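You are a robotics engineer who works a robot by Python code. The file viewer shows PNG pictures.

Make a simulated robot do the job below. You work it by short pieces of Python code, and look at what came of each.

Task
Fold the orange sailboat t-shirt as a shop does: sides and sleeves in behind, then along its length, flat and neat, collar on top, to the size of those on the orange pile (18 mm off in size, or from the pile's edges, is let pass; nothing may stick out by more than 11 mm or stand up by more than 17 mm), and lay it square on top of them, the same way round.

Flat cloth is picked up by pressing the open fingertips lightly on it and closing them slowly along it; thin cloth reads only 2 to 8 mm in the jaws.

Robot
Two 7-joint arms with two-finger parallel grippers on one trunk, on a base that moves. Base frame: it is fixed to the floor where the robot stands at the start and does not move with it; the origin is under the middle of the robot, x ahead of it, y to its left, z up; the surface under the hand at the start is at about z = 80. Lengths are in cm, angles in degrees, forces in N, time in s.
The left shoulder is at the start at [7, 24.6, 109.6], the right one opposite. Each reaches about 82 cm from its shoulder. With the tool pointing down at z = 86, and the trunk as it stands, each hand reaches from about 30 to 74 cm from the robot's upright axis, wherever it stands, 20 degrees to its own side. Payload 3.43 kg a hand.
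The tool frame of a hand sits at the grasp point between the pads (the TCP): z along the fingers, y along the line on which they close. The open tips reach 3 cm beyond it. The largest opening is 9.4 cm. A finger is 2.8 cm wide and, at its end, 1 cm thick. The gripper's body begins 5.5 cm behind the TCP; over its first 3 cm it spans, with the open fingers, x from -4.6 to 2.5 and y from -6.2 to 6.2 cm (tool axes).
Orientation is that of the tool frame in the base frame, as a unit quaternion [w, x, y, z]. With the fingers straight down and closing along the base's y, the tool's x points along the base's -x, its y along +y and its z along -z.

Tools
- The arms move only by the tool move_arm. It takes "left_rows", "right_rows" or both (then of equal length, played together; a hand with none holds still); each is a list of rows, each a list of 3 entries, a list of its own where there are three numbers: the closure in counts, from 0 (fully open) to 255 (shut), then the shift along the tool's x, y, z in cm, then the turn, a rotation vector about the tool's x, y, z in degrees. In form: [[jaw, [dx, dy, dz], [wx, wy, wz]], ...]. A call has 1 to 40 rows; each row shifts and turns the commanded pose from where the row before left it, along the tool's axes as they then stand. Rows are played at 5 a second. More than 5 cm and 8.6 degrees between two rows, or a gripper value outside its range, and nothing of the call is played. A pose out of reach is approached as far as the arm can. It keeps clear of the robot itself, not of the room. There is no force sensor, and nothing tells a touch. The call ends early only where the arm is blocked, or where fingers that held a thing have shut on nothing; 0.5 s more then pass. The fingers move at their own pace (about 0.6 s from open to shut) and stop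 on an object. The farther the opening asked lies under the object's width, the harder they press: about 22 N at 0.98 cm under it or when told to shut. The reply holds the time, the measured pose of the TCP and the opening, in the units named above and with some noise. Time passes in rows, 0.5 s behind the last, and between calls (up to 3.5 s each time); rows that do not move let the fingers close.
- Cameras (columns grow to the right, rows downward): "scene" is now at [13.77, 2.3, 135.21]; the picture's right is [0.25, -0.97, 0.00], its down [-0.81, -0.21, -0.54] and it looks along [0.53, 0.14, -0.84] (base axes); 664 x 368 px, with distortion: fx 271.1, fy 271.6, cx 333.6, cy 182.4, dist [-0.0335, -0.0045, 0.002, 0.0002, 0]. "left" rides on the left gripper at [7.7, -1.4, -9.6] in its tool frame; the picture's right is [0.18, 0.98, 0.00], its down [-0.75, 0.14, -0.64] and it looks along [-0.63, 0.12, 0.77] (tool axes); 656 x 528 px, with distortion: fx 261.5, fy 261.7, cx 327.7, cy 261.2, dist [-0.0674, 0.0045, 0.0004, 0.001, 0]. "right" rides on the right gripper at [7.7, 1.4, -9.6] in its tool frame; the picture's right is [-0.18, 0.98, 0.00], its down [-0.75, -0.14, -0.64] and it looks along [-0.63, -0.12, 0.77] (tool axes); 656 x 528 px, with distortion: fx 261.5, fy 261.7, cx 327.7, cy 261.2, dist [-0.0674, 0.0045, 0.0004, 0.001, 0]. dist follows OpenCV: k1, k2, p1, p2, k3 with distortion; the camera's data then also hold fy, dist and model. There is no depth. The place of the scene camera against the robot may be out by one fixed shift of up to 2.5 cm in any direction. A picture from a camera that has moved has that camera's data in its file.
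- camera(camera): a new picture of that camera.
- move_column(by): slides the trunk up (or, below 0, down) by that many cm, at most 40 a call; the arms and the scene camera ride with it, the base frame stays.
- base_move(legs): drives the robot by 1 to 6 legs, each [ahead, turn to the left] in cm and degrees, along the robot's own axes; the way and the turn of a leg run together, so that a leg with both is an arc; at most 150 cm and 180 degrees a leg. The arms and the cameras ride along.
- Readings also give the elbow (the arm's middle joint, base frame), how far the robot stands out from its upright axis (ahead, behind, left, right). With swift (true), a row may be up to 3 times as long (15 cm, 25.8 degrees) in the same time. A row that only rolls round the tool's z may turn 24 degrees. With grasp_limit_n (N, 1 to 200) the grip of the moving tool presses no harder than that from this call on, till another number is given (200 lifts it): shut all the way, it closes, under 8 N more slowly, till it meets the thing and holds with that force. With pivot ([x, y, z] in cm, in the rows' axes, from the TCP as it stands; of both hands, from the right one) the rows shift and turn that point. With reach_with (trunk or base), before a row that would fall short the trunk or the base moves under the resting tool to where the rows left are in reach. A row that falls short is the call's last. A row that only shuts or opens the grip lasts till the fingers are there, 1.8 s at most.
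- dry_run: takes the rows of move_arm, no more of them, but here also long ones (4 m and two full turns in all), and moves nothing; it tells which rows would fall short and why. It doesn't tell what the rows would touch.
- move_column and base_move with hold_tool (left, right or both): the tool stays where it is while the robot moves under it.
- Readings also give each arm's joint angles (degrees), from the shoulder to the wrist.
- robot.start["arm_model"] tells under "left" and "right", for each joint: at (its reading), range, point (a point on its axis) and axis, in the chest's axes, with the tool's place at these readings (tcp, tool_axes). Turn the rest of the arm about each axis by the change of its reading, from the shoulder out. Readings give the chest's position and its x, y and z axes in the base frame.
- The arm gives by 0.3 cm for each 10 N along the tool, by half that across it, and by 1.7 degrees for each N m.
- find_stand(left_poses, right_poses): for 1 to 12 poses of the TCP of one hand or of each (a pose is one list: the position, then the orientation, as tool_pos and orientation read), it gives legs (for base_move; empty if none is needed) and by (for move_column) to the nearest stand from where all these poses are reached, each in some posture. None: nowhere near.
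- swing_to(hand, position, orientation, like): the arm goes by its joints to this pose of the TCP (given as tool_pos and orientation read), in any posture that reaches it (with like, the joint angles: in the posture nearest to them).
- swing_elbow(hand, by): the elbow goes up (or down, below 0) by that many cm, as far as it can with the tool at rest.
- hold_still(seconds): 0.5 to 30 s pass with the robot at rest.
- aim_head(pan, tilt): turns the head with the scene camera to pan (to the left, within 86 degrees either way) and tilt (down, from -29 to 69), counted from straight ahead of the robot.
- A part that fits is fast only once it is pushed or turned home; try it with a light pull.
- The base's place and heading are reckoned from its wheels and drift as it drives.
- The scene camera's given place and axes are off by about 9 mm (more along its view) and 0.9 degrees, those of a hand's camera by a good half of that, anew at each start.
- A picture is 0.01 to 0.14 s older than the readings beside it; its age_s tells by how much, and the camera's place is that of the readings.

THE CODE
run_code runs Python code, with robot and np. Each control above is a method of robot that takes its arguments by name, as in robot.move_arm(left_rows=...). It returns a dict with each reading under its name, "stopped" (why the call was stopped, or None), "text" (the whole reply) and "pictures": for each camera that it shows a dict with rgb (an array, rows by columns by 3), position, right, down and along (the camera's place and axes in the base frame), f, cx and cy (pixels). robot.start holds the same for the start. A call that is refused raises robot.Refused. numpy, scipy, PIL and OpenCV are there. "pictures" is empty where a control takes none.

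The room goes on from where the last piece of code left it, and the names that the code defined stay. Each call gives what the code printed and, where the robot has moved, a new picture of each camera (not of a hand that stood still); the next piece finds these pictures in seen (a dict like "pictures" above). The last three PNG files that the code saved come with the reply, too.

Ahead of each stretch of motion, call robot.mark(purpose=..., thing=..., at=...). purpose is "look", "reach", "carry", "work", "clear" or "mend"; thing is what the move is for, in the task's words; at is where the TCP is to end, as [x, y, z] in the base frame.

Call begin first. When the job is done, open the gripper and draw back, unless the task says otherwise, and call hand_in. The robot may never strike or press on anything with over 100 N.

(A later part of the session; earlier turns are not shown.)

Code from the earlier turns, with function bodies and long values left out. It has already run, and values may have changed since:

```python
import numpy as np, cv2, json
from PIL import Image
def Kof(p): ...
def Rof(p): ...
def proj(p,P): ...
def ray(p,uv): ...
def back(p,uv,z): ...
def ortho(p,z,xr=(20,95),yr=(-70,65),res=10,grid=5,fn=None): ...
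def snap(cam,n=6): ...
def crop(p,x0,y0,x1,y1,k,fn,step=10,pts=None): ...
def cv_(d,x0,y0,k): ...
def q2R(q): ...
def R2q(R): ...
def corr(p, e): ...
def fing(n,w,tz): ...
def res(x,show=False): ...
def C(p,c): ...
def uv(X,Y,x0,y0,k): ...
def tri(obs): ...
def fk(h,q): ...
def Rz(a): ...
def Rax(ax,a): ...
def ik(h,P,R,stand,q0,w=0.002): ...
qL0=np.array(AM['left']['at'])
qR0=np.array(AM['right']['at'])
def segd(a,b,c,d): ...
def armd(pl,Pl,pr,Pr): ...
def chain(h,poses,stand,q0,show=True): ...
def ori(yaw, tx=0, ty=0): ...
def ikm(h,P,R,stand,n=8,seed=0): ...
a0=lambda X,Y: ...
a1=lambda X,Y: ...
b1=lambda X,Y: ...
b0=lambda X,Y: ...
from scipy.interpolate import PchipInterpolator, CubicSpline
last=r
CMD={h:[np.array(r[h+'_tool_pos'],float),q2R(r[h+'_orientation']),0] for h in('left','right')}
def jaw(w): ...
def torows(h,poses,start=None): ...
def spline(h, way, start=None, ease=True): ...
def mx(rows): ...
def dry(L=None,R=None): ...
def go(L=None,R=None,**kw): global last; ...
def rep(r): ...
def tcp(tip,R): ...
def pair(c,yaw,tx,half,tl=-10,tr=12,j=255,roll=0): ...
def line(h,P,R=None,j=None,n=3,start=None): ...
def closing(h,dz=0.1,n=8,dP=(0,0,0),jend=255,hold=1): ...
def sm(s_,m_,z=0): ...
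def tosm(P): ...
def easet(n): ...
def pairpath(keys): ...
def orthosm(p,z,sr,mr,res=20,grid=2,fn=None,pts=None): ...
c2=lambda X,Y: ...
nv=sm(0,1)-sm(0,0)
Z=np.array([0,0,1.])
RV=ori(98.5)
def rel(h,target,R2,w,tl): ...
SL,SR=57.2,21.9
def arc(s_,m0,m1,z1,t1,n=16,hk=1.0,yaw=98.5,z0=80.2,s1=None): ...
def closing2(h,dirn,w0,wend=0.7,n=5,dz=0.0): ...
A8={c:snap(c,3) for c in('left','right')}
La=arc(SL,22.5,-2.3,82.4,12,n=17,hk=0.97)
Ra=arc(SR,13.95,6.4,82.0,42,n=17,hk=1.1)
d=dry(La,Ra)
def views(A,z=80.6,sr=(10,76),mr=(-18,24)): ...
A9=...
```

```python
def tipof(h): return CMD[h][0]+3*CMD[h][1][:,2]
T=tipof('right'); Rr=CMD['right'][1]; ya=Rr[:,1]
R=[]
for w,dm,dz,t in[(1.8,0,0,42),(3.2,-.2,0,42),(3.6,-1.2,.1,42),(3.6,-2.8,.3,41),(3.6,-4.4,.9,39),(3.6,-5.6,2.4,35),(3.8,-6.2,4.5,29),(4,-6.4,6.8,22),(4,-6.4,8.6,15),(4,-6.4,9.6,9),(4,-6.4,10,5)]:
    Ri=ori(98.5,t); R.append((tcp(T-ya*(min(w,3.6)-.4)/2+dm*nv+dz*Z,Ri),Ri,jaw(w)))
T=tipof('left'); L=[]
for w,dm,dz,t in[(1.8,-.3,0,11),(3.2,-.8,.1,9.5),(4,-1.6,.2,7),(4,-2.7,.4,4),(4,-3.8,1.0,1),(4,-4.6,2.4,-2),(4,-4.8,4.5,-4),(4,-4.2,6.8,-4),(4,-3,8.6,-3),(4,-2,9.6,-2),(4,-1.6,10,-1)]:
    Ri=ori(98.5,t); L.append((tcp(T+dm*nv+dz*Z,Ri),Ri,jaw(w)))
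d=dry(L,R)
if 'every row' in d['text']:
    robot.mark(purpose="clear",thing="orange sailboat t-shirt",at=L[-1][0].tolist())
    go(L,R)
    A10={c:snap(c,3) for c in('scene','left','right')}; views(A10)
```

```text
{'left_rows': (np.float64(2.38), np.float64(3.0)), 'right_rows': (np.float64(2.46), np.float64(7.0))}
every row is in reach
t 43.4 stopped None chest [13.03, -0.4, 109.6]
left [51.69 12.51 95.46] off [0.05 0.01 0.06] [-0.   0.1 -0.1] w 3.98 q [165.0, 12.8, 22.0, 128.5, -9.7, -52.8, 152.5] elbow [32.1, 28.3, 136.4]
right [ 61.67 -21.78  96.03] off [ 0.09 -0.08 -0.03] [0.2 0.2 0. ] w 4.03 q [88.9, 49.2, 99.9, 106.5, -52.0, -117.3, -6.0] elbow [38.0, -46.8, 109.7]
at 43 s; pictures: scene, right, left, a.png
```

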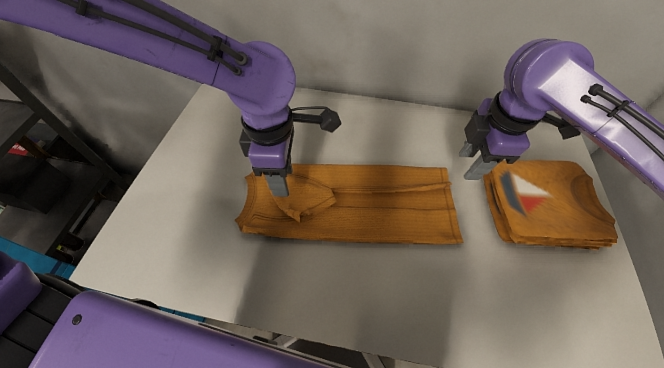

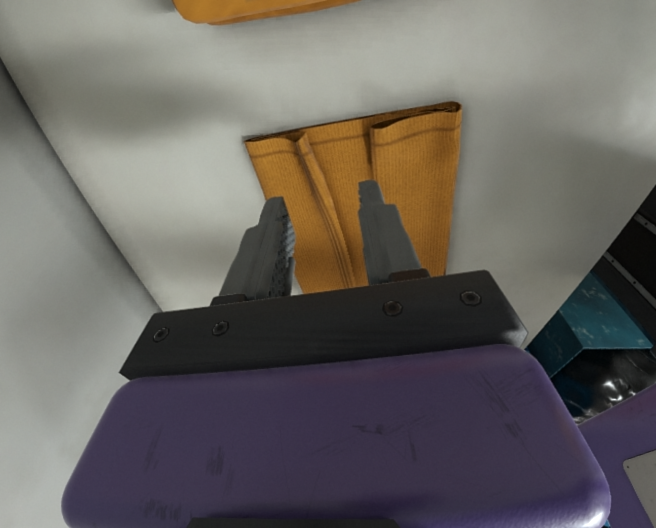

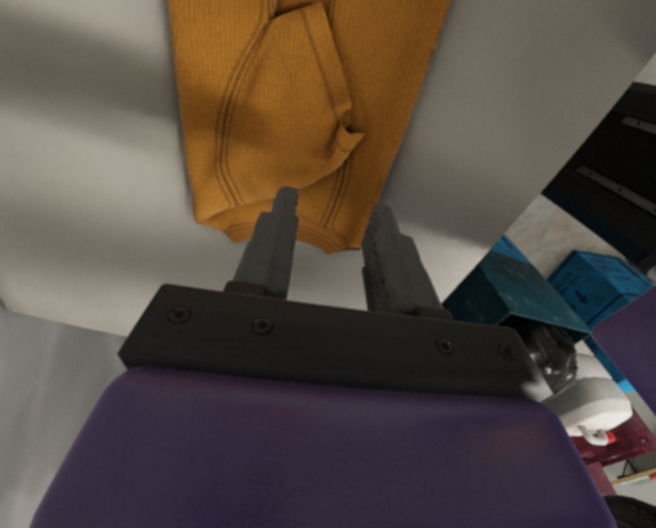

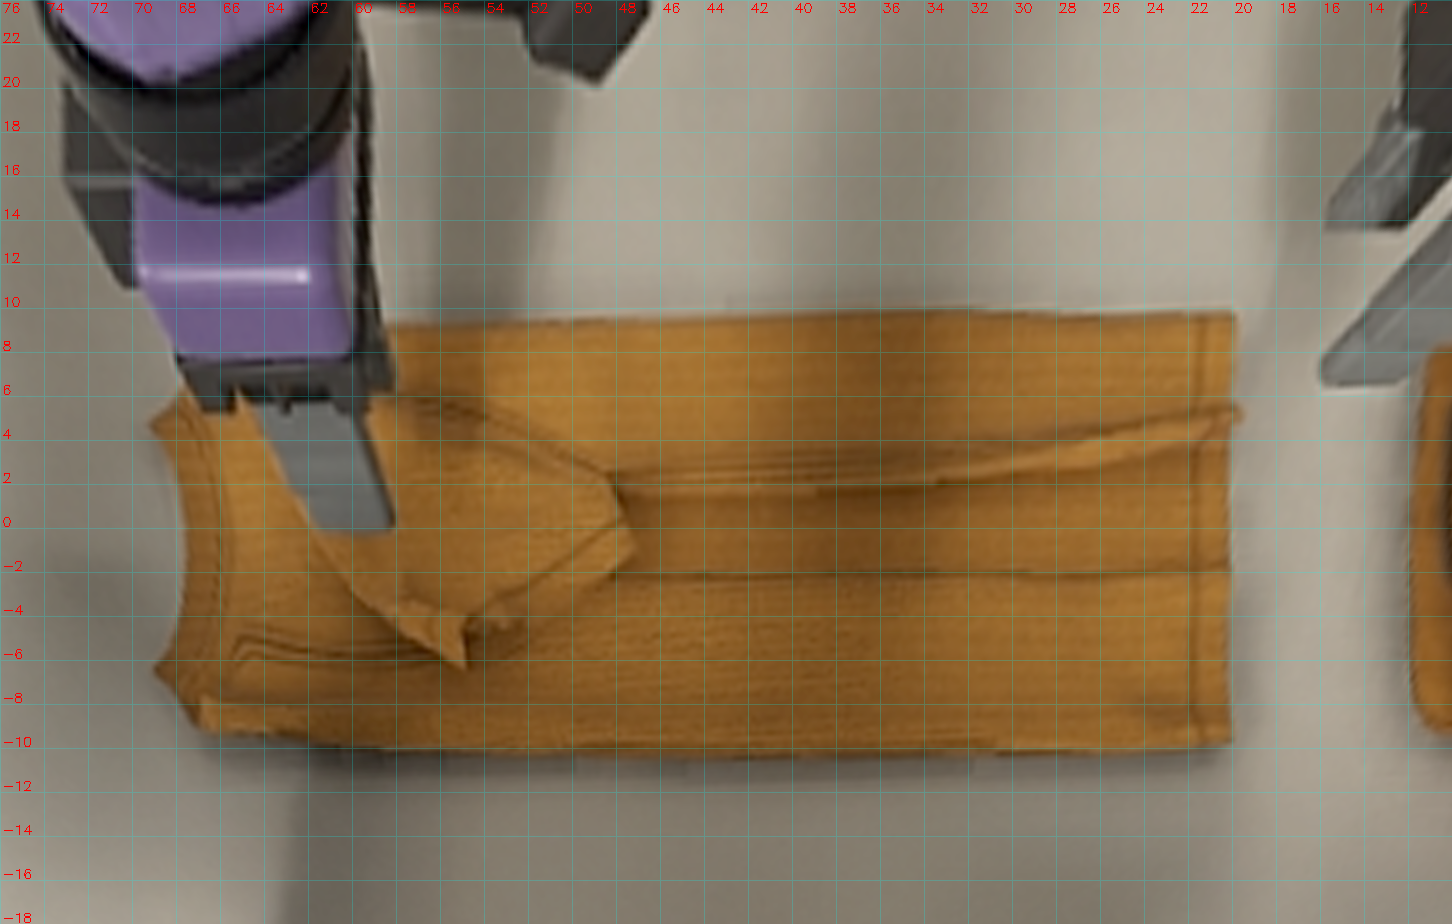

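```python
crop(A10['right'],230,85,480,300,6,'a.png',0);crop(A10['left'],160,0,460,270,5,'b.png',0);crop(A10['scene'],225,145,475,255,7,'c.png',0)
```

```text
at 43 s; pictures: a.png, b.png, c.png
```

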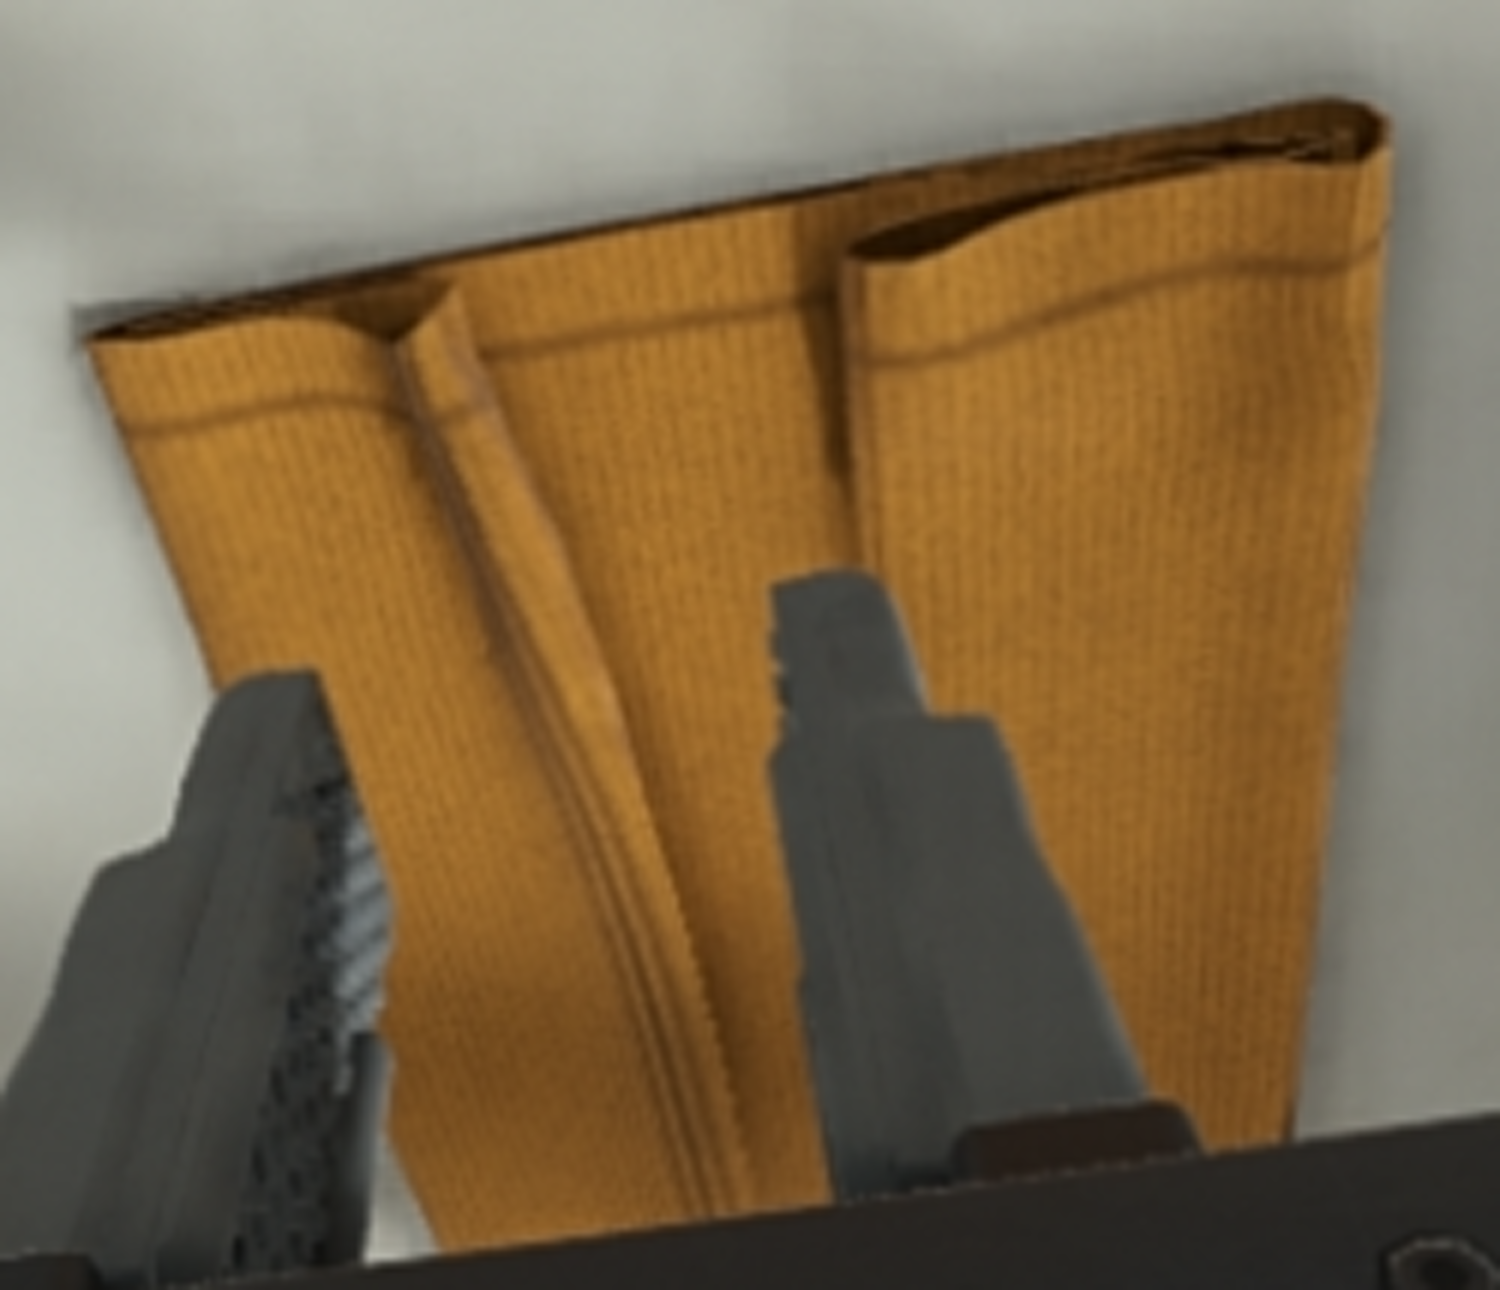

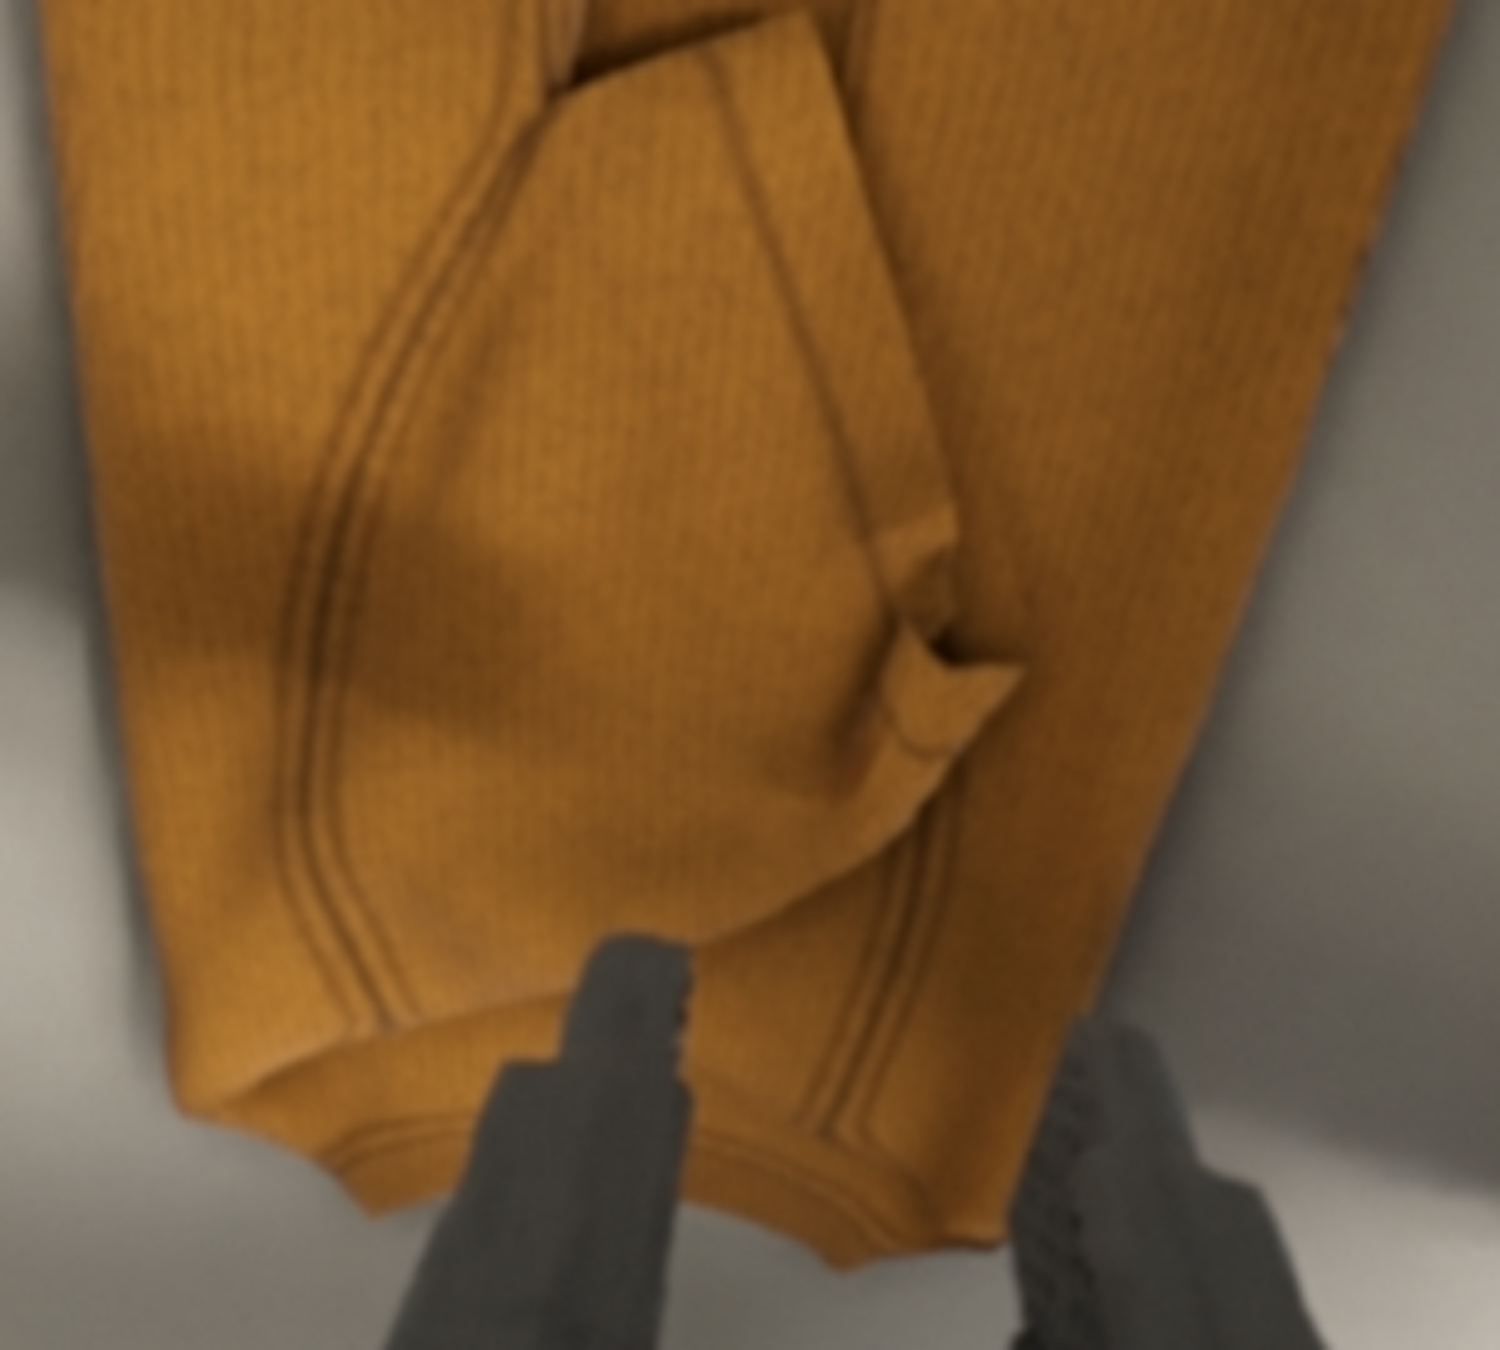

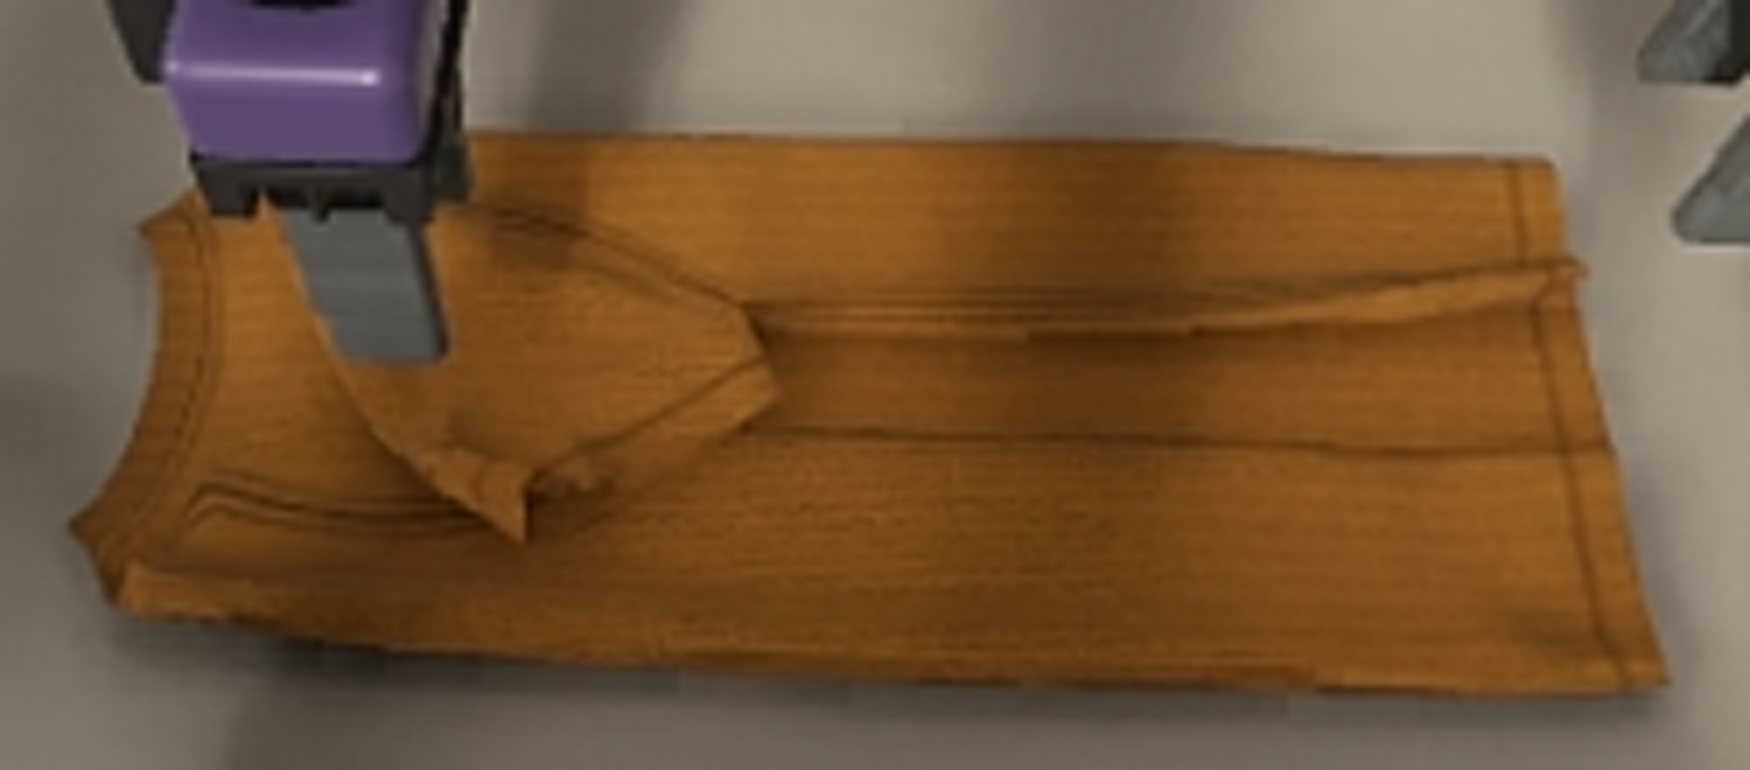

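```python
S10,L10,R10=[C(A10[c],c) for c in('scene','left','right')]
sc=lambda X,Y:(S10,uv(X,Y,225,145,7)); lc=lambda X,Y:(L10,uv(X,Y,160,0,5)); rc=lambda X,Y:(R10,uv(X,Y,230,85,6))
def T3(n,o):
    P,e=tri(o); print(n,tosm(P).round(2),'z',P[2].round(2),'err',np.abs(e).max())
T3('flap2 edge',[sc(1587,272),rc(397,345)]);T3('flap2 apex',[sc(1572,300),rc(455,288)]);T3('flap1 edge',[sc(1608,440),rc(848,258)]);T3('hem far',[sc(1550,160),rc(88,340)]);T3('hem near',[sc(1668,683),rc(1392,140)])
T3('sleeve tip',[sc(524,543),lc(1025,668)]);T3('sleeve peak',[sc(527,468),lc(903,620)]);T3('sleeve low',[sc(778,400),lc(805,12)]);T3('armpit',[sc(745,302),lc(560,97)]);T3('collar near',[sc(70,528),lc(843,1272)]);T3('collar far',[sc(140,228),lc(372,1220)]);T3('shoulder near',[sc(122,606),lc(1000,1245)])
print(tosm(back(L10,[uv(185,1110,160,0,5)],80.8)))
a=np.clip(255*(A10['left']['rgb']/255.)**0.6,0,255).astype(np.uint8); b=np.clip(255*(A10['right']['rgb']/255.)**0.6,0,255).astype(np.uint8)
Image.fromarray(np.hstack([a[150:,450:],b[150:,450:]])).resize((412*3,378*3),Image.LANCZOS).save('a.png')
```

```text
flap2 edge [20.47  4.34] z 82.22 err 2.7
flap2 apex [20.35  3.88] z 80.69 err 0.3
flap1 edge [20.7  -1.98] z 81.61 err 0.1
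hem far [20.    9.79] z 80.77 err 0.8
hem near [20.33 -9.7 ] z 80.95 err 1.4
sleeve tip [54.92 -6.71] z 81.24 err 1.8
sleeve peak [54.76 -4.43] z 81.67 err 1.5
sleeve low [47.24 -1.46] z 81.22 err 1.6
armpit [48.62  1.6 ] z 82.09 err 5.2
collar near [69.17 -6.36] z 80.31 err 0.6
collar far [69.14  4.58] z 80.87 err 0.7
shoulder near [66.54 -9.42] z 81.8 err 1.3
[[67.00940915  8.6247472 ]]
at 43 s; pictures: a.png
```

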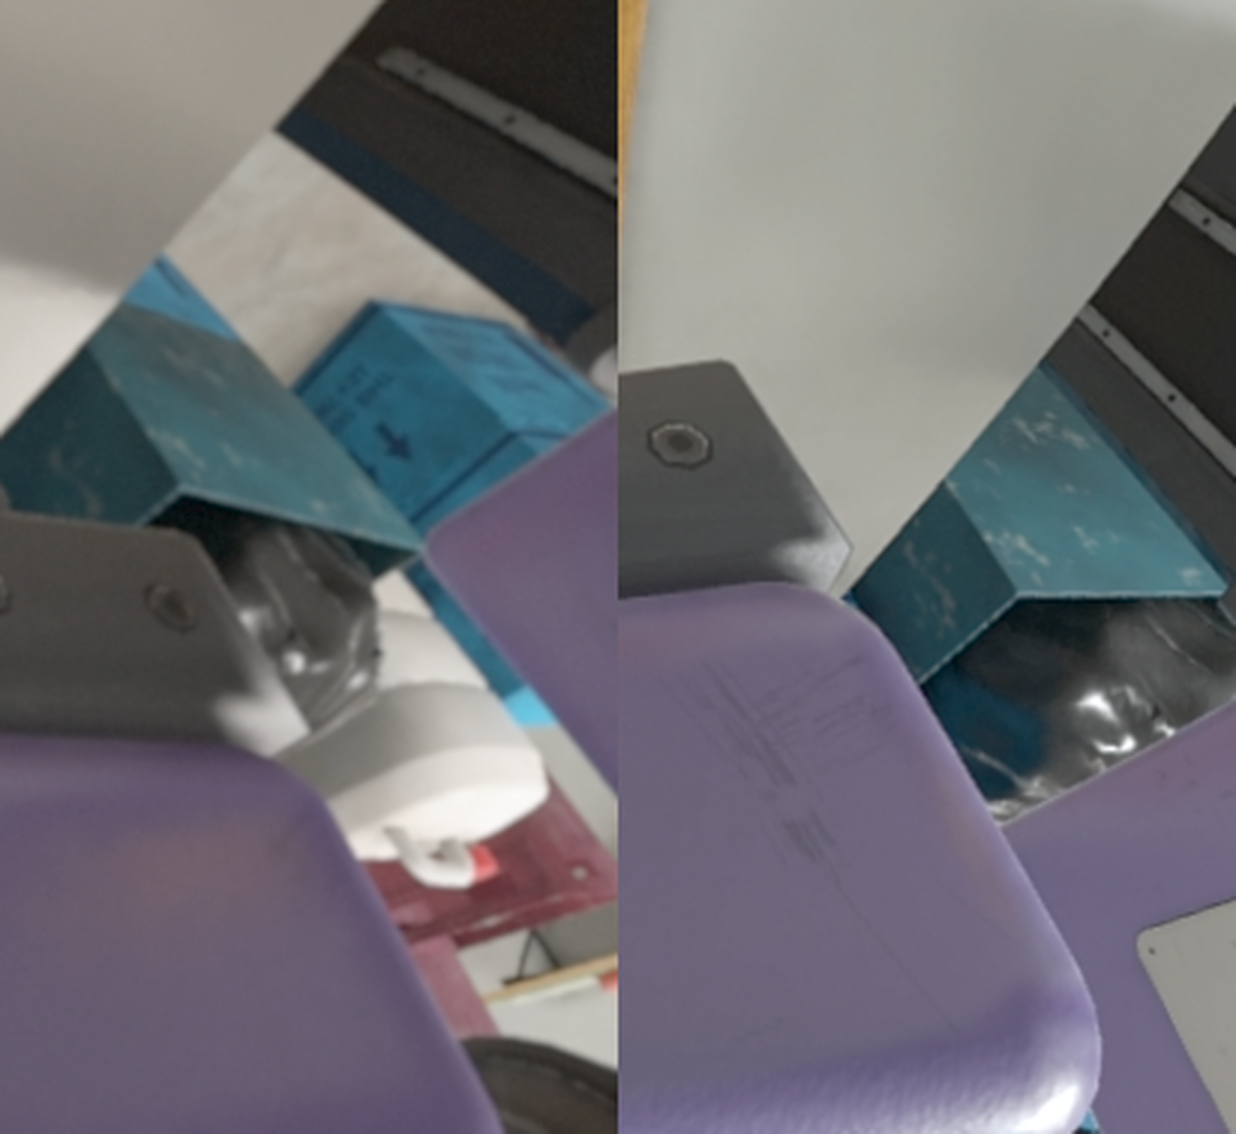

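```python
def bear(p,X,Y,off):
    d=ray(p,(450+(X-off)/3,150+Y/3))[0]; return p['position'][:2],d[:2]/np.linalg.norm(d[:2])
def isect(a,b):
    t=np.linalg.solve(np.c_[a[1],-b[1]],b[0]-a[0]); return a[0]+t[0]*a[1]
lr=bear(L10,510,120,0); le=bear(L10,450,260,0)
print('rail',isect(lr,bear(R10,1170,398,618)),'or',isect(lr,bear(R10,1207,222,618)),'edge',isect(le,bear(R10,1150,490,618)))
print('chest low corner',ray(L10,(450+425/3,150+548/3)),L10['position'])
def test(stand,Ls,Rs,show=True):
    a=chain('left',Ls,stand,qL0,False);b=chain('right',Rs,stand,qR0,False)
    for x,y in zip(a,b): print('  L',x[0].round(),round(x[1],1),x[2][3].round(),'R',y[0].round(),round(y[1],1),y[2][3].round(),'d',round(armd(x[2],x[3],y[2],y[3]),1))
def P_(s_,m_,z,tx,ty,yaw=8.5):
    R=ori(yaw,tx,ty); return tcp(sm(s_,m_,z),R),R
print(ori(8.5,30)[:,2])
for hd,ty in((-4,-14),(-18,-4)):
    print('hem fold',hd); ks=[(22,80.5,0),(30,104,20),(53,82,30)]
    test((13,-.4,hd,109.6),[P_(a,8.2,z,t,ty) for a,z,t in ks],[P_(a,-8.4,z,t,ty) for a,z,t in ks])
for st,ty in(((13,-.4,-45,109.6),-8),((13,-.4,-38,109.6),-12),((13,-18,-28,109.6),0)):
    print('carry',st); ks=[(31,81,-45),(25,108,0),(-15,106,55),(10,87,50)]
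    test(st,[P_(a,8.2,z,t,ty) for a,z,t in ks],[P_(a,-8.4,z,t,ty) for a,z,t in ks])
```

```text
rail [7.79560616 4.728597  ] or [-11.12407459   4.29990456] edge [ 5.39577913 11.61644382]
chest low corner [[-0.87980174  0.29845832 -0.36996152]] [ 54.38282537   5.78419561 105.02805295]
[ 0.07390471 -0.49450793 -0.8660254 ]
hem fold -4
  L [ 80. -21.  90.  40. -83. -95. 104.] 0.9 [ 46.   9. 105.] R [117.  60.  46. 134. -88. -70.  83.] 0.0 [ 32. -51. 115.] d 15.2
  L [  97.   10.  105.   80.  -65. -104.  118.] 0.0 [ 50.  24. 114.] R [ 151.   30.   62.  124.  -33. -101.   94.] 0.0 [ 32. -38. 132.] d 15.9
  L [ 68.  63.  98. 119. -91. -61.  90.] 0.0 [ 38.  47. 104.] R [  94.  -21.   73.   87.  -51. -128.  137.] 0.0 [ 45. -14. 111.] d 14.8
hem fold -18
  L [107. -10.  41.  55. -26. -73.  94.] 0.0 [ 51.   6. 116.] R [110.  32.  56. 113. -65. -71.  68.] 0.0 [ 31. -46. 117.] d 15.6
  L [138.  23.  51.  90. -25. -69.  92.] 0.0 [ 49.  24. 129.] R [ 143.   10.   67.  104.  -24. -104.   83.] 0.0 [ 29. -34. 132.] d 15.6
  L [131.  82.  32. 124. -71. -51.  75.] 0.0 [ 42.  46. 111.] R [  67.  -21.   90.   85.  -59. -156.  139.] 4.6 [ 39. -21.  99.] d 16.6
carry (13, -0.4, -45, 109.6)
  L [ 114.   11.   22.   79.  -17. -106.  118.] 0.0 [ 58.  -4. 119.] R [ 82.   6.  77.  79. -31. -67.  23.] 0.0 [ 21. -43. 105.] d 16.2
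  L [ 155.   35.   34.   94.  -19. -100.  115.] 0.0 [ 55.  14. 131.] R [131.  -2.  80.  78. -20. -98.  52.] 0.0 [ 19. -36. 128.] d 16.2
  L [107.  -4.  46.  23. -22. -41.  83.] 0.0 [ 52. -11. 116.] R [124.   2.  50.  65. -78. -79.  28.] 0.0 [ 19. -40. 124.] d 15.6
  L [134.  23.  13. 107. -31.  16.  66.] 0.0 [ 58.   4. 126.] R [124. -21.  48.  88. -70. -84.  73.] 0.0 [ 26. -30. 122.] d 16.4
carry (13, -0.4, -38, 109.6)
  L [ 111.    1.   25.   71.  -18. -109.  117.] 0.0 [ 55.  -3. 117.] R [ 83.  19.  76.  92. -39. -55.  25.] 0.0 [ 21. -47. 106.] d 15.9
  L [149.  26.  41.  89. -21. -98. 114.] 0.0 [ 53.  13. 131.] R [134.   9.  77.  90. -26. -91.  56.] 0.0 [ 19. -39. 129.] d 16.0
  L [102. -16.  49.  11. -28. -41.  85.] 2.0 [ 49. -10. 113.] R [128.  18.  50.  80. -85. -79.  34.] 0.0 [ 18. -44. 125.] d 15.3
  L [131.   7.  16. 101. -29.  18.  72.] 0.0 [ 54.   3. 127.] R [123.  -9.  48. 100. -78. -87.  81.] 0.0 [ 27. -34. 123.] d 16.2
carry (13, -18, -28, 109.6)
  L [ 117.   14.   24.   87.  -25. -103.  110.] 0.0 [ 57.  -7. 120.] R [ 85.   2.  74.  87. -40. -51.  40.] 0.0 [ 34. -55. 106.] d 15.9
  L [ 154.   42.   39.   96.  -14. -107.  103.] 0.0 [ 50.  10. 129.] R [ 136.  -12.   79.   72.   -7. -106.   75.] 0.0 [ 29. -45. 129.] d 15.1
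  L [114.  11.  61.  57. -24. -38.  71.] 0.0 [ 56. -10. 120.] R [ 136.    7.   50.   90.  -54. -111.   65.] 0.0 [ 26. -54. 129.] d 15.7
  L [120.  52.  39. 108. -43. -14.  56.] 0.0 [ 57.  11. 117.] R [ 108.  -21.   62.   81.  -45. -130.  106.] 0.0 [ 36. -44. 117.] d 16.2
at 43 s; pictures: none, as the robot has not moved
```

```python
def pose(s_,m_,z,tx=0,ty=0,j=255,yaw=8.5):
    R=ori(yaw,tx,ty); return (tcp(sm(s_,m_,z),R),R,j)
def kp(keys,m_,ty,j=255,yaw=8.5):
    K=np.array(keys,float); V=PchipInterpolator(K[:,0],K[:,1:])(easet(int(K[-1,0])))
    return [pose(v[0],m_,v[1],v[2],ty,j,yaw) for v in V]
for tyL,tyR in((-14,-8),(-17,-12),(-12,-12),(-10,-3)):
    L=spline('left',[(6,*pose(42,4,94,0,tyL*.5,jaw(4),58)),(13,*pose(24.5,9.4,88,0,tyL,jaw(4),12)),(17,*pose(22.7,9.4,80.6,0,tyL,jaw(4)))])
    R=spline('right',[(6,*pose(22.5,-6,92,0,tyR*.5,jaw(4),58)),(13,*pose(22.7,-9.3,86,0,tyR,jaw(4),12)),(17,*pose(22.7,-9.3,80.4,0,tyR,jaw(4)))])
    ks=[(0,24.3,80.5,0),(4,25,91,0),(8,30,99,6),(12,41,93,12),(17,49,83,18)]
    print(tyL,tyR); d=dry(L+kp(ks,9.4,tyL),R+kp(ks,-9.3,tyR))
```

```text
-14 -8
{'left_rows': (np.float64(4.37), np.float64(7.6)), 'right_rows': (np.float64(4.38), np.float64(7.53))}
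left hand would fall short: row 12 (row 12: the arm would meet the robot's body; short by 1.0 cm and 3.0 degrees; another posture of the arm reaches the last pose; with reach_with the robot looks for a place from which the rows are in reach)
-17 -12
{'left_rows': (np.float64(4.37), np.float64(7.65)), 'right_rows': (np.float64(4.37), np.float64(7.56))}
left hand would fall short: row 14 (row 14: the arm would meet the robot's body; short by 2.0 cm and 1.0 degrees; another posture of the arm reaches the last pose; with reach_with the robot looks for a place from which the rows are in reach)
-12 -12
{'left_rows': (np.float64(4.37), np.float64(7.57)), 'right_rows': (np.float64(4.37), np.float64(7.56))}
left hand would fall short: row 12, 16, 17 (row 12: the arm would meet the robot's body; short by 0.9 cm and 3.0 degrees; another posture of the arm reaches the last pose; with reach_with the robot looks for a place from which the rows are in reach)
-10 -3
{'left_rows': (np.float64(4.38), np.float64(7.54)), 'right_rows': (np.float64(4.38), np.float64(7.52))}
left hand would fall short: row 12, 16 (row 12: the arm would meet the robot's body; short by 1.2 cm and 4.0 degrees; another posture of the arm reaches the last pose; with reach_with the robot looks for a place from which the rows are in reach)
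at 43 s; pictures: scene
```

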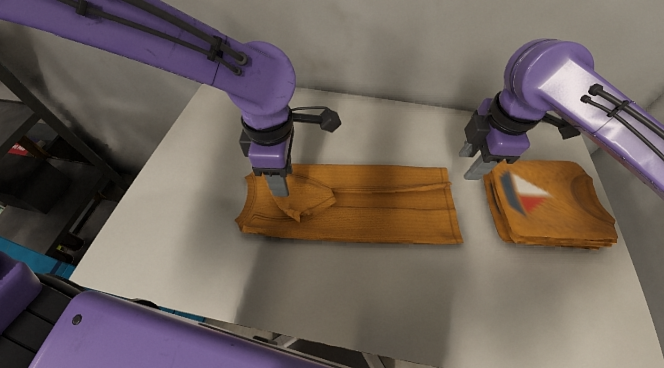

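```python
def dq(L=None,R=None):
    kw={}
    if L: kw['left_rows']=torows('left',L)
    if R: kw['right_rows']=torows('right',R)
    return robot.dry_run(**kw)['text'].split('; with reach_with')[0][:260]
for tyL,tyR,mL,mR in((-14,-14,9.4,-9.3),(-16,-20,9.4,-9.3),(-16,-16,9.4,-9.3),(-16,-16,8,-8.3)):
    L=[pose(42,8,94,0,tyL,0,58),pose(32,mL+2,90,0,tyL,0),pose(22.7,mL,86,0,tyL,0),pose(22.7,mL,80.6,0,tyL,0)]
    R=[pose(22.5,-8,92,0,tyR,0,58),pose(22.7,mR,88,0,tyR,0),pose(22.7,mR,86,0,tyR,0),pose(22.7,mR,80.4,0,tyR,0)]
    print('cam inward',tyL,tyR,mL,dq(L,R))
for tyL,tyR,mL,mR in((14,-6,9.4,-9.3),(14,-4,8,-8.3),(10,0,8.5,-8.5)):
    L=[pose(50,3,94,0,0,0,10),pose(42,8,94,0,0,0,-80),pose(32,mL+2,90,0,tyL,0,-171.5),pose(22.7,mL,86,0,tyL,0,-171.5),pose(22.7,mL,80.6,0,tyL,0,-171.5)]
    R=[pose(22.5,-4,92,0,0,0,78),pose(22.5,-8,92,0,tyR,0,38),pose(22.7,mR,88,0,tyR,0),pose(22.7,mR,86,0,tyR,0),pose(22.7,mR,80.4,0,tyR,0)]
    print('cam outward',tyL,tyR,mL,dq(L,R))
```

```text
cam inward -14 -14 9.4 left hand would fall short: row 3, 4 (row 3: the arm would meet the robot's body; short by 3.2 cm and 0.0 degrees; no clear posture reaches the last pose from here; it does with the base 20.0 cm ahead and 0.0 to the left; it does with the tool turned by [-29.0
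cam inward -16 -20 9.4 left hand would fall short: row 3, 4 (row 3: the arm would meet the robot's body; short by 2.9 cm and 0.0 degrees; no clear posture reaches the last pose from here; it does with the base 20.0 cm ahead and 0.0 to the left; it does with the tool turned by [-29.0
cam inward -16 -16 9.4 left hand would fall short: row 3, 4 (row 3: the arm would meet the robot's body; short by 2.9 cm and 0.0 degrees; no clear posture reaches the last pose from here; it does with the base 20.0 cm ahead and 0.0 to the left; it does with the tool turned by [-29.0
cam inward -16 -16 8 left hand would fall short: row 3 (row 3: the arm would meet the robot's body; short by 2.3 cm and 0.0 degrees; no clear posture reaches the last pose from here; it does with the base 10.0 cm ahead and 0.0 to the left and the trunk moved by 15.0; it does with 
cam outward 14 -6 9.4 left hand would fall short: row 5 (row 5: joint 2 at its end (1 is at the shoulder); short by 4.2 cm and 0.0 degrees; no clear posture reaches the last pose from here; it does with the base 20.0 cm ahead and 0.0 to the left; it does with the tool turned by [-1
cam outward 14 -4 8 left hand would fall short: row 5 (row 5: the arm would meet the robot's body; short by 0.4 cm and 0.0 degrees; no clear posture reaches the last pose from here; it does with the base 20.0 cm ahead and 0.0 to the left; it does with the tool turned by [-17.0, -
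cam outward 10 0 8.5 left hand would fall short: row 4, 5 (row 4: joint 2 at its end (1 is at the shoulder); short by 0.5 cm and 0.0 degrees; no clear posture reaches the last pose from here; it does with the base 20.0 cm ahead and 0.0 to the left; it does with the tool turned by
at 43 s; pictures: scene
```

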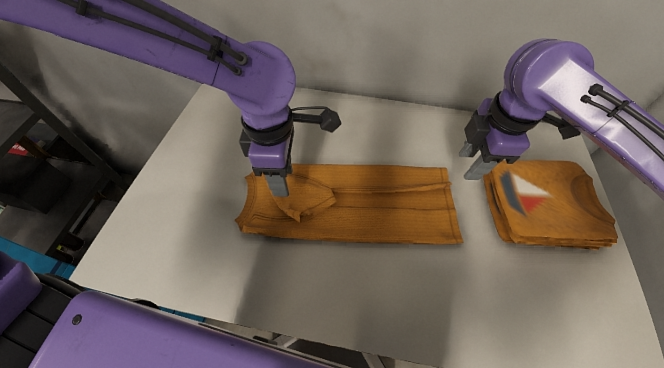

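```python
def standnow():
    ca=np.array(last['chest axes']); cp=last['chest position']; return (cp[0],cp[1],np.degrees(np.arctan2(ca[0][1],ca[0][0])),cp[2])
def virt(ps,st):
    n=standnow(); B=Rz(n[2]-st[2]); cz=st[3] if len(st)>3 else n[3]
    return [(B@(P-np.array([st[0],st[1],cz]))+np.array([n[0],n[1],n[3]]),B@R,j) for P,R,j in ps]
def rode(h,st):
    n=standnow(); B=Rz(st[2]-n[2]); P,R,j=CMD[h]; cz=st[3] if len(st)>3 else n[3]
    return (B@(P-np.array([n[0],n[1],n[3]]))+np.array([st[0],st[1],cz]),B@R,j)
print(standnow())
def hemtest(st,out,tyL,tyR,mL=9.2,mR=-9.1,send=49,tend=12):
    yl=-171.5 if out else 8.5; sg=-1 if out else 1; y0=98.5+st[2]+4
    L=[pose(42,8,94,0,0,0,(y0+yl)/3+y0/3),pose(36,mL+2,92,0,0,0,y0/3+2*yl/3),pose(30,mL+2,90,0,sg*tyL,0,yl),pose(22.7,mL,86,0,sg*tyL,0,yl),pose(22.7,mL,80.6,0,sg*tyL,0,yl)]
    R=[pose(20,-8,94,0,0,0,60),pose(22.5,-9,92,0,tyR,0,30),pose(22.7,mR,88,0,tyR,0),pose(22.7,mR,86,0,tyR,0),pose(22.7,mR,80.4,0,tyR,0)]
    for a,z,t in((25,91,0),(30,99,tend/3),(40,93,tend*2/3),(send,83,tend)):
        L.append(pose(a,mL,z,sg*t,sg*tyL,0,yl));R.append(pose(a,mR,z,t,tyR,0))
    return dq(virt(L,st),virt(R,st))
for hd in(-12,-18,-24,-30):
    for out in(0,1): print(hd,out,hemtest((13,-.4,hd),out,-5,-3)[:200])
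```

```text
(13.03, -0.4, np.float64(-3.916213033840747), 109.6)
-12 0 every row is in reach
-12 1 every row is in reach
-18 0 every row is in reach
-18 1 every row is in reach
-24 0 every row is in reach
-24 1 every row is in reach
-30 0 right hand would fall short: row 9 (row 9: joint 2 at its end (1 is at the shoulder); short by 2.0 cm and 1.0 degrees; no clear posture reaches the last pose from here; it does with the tool turned by
-30 1 right hand would fall short: row 9 (row 9: joint 2 at its end (1 is at the shoulder); short by 2.0 cm and 1.0 degrees; no clear posture reaches the last pose from here; it does with the tool turned by
at 43 s; pictures: scene
```

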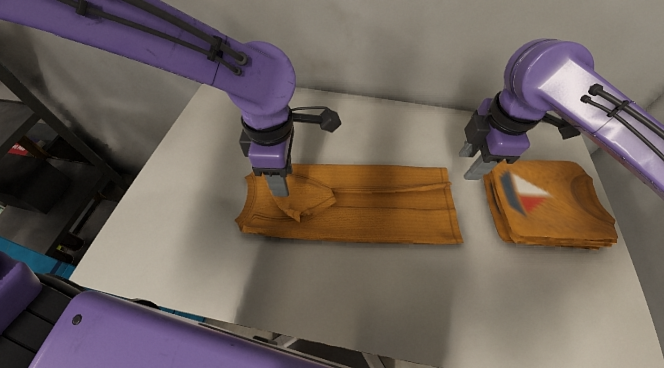

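```python
def carrytest(st,tyL,tyR,mL=8.3,mR=-8.5,t0=-30,t1=55,t2=50,sf=30):
    L=[pose(42,8,98,0,0,0,55),pose(36,mL+2,92,0,tyL,0)];R=[pose(20,-8,98,0,0,0,55),pose(28,mR,92,0,tyR,0)]
    for a,z,t in((sf+2,81.5,t0),(sf+4,95,t0/2),(sf-3,110,10),(5,112,40),(-15,106,t1),(-2,98,t1),(10,87,t2)):
        L.append(pose(a,mL,z,t,tyL,0));R.append(pose(a,mR,z,t,tyR,0))
    return dq(virt(L,st),virt(R,st))
for st in((13,-.4,-22),(13,-.4,-32),(13,-.4,-40),(13,-.4,-46),(13,-.4,-52)):
    for ty in(-6,-16): print(st,ty,carrytest(st,ty,ty)[:250])
```

```text
(13, -0.4, -22) -6 left hand would fall short: row 7, 8 (row 7: the arm is stretched; short by 17.4 cm and 13.0 degrees; another posture of the arm reaches the last pose
(13, -0.4, -22) -16 left hand would fall short: row 7, 8 (row 7: the arm would meet the robot's body; short by 15.2 cm and 11.0 degrees; another posture of the arm reaches the last pose
(13, -0.4, -32) -6 left hand would fall short: row 7, 8 (row 7: the arm is stretched; short by 9.2 cm and 7.0 degrees; another posture of the arm reaches the last pose
(13, -0.4, -32) -16 left hand would fall short: row 7, 8 (row 7: the arm is stretched; short by 7.2 cm and 5.0 degrees; another posture of the arm reaches the last pose
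(13, -0.4, -40) -6 left hand would fall short: row 7 (row 7: the arm is stretched; short by 3.4 cm and 2.0 degrees; another posture of the arm reaches the last pose
(13, -0.4, -40) -16 left hand would fall short: row 7 (row 7: the arm is stretched; short by 1.8 cm and 1.0 degrees; another posture of the arm reaches the last pose
(13, -0.4, -46) -6 left hand would fall short: row 1, 2 (row 1: joint 1, 7 at its end (1 is at the shoulder); short by 10.6 cm and 1.0 degrees; another posture of the arm reaches the last pose
(13, -0.4, -46) -16 left hand would fall short: row 1, 2 (row 1: joint 1, 7 at its end (1 is at the shoulder); short by 10.6 cm and 1.0 degrees; another posture of the arm reaches the last pose
(13, -0.4, -52) -6 left hand would fall short: row 1, 2 (row 1: joint 1, 7 at its end (1 is at the shoulder); short by 17.5 cm and 3.0 degrees; another posture of the arm reaches the last pose
(13, -0.4, -52) -16 left hand would fall short: row 1, 2 (row 1: joint 1, 7 at its end (1 is at the shoulder); short by 17.5 cm and 3.0 degrees; another posture of the arm reaches the last pose
at 43 s; pictures: scene
```

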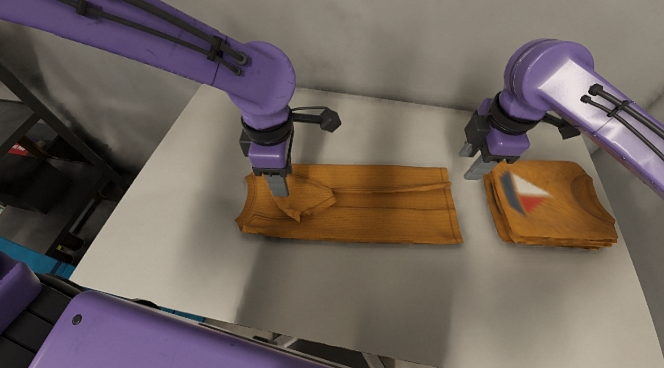

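```python
def sync(r):
    global last; last=r
    for h in('left','right'): CMD[h]=[np.array(r[h+'_tool_pos'],float),q2R(r[h+'_orientation']),CMD[h][2]]
robot.mark(purpose="reach",thing="hem of the t-shirt",at=pose(22.7,9.2,80.5)[0].tolist())
r=robot.base_move(legs=[[0,-15]]); sync(r); rep(r); print(standnow())
A11={c:snap(c,3) for c in('scene','left','right')}
orthosm(C(A11['scene'],'scene'),80.6,(-20,76),(-18,24),18,2,'a.png');orthosm(C(A11['left'],'left'),80.6,(10,76),(-18,24),18,2,'b.png');orthosm(C(A11['right'],'right'),80.6,(-20,50),(-18,24),18,2,'c.png');
```

```text
t 44.9 stopped None chest [13.03, -0.36, 109.6]
left [53.72  2.04 95.42] off [0. 0. 0.] [0. 0. 0.] w 3.98 q [164.9, 12.7, 22.0, 128.5, -9.7, -52.8, 152.5] elbow [38.9, 22.3, 136.4]
right [ 54.4  -33.64  95.98] off [0. 0. 0.] [0. 0. 0.] w 4.03 q [88.9, 49.3, 99.8, 106.7, -52.3, -117.0, -6.1] elbow [25.0, -51.8, 109.7]
(13.03, -0.36, np.float64(-18.9785357340288), 109.6)
at 45 s; pictures: scene, right, left, a.png, b.png, c.png
```

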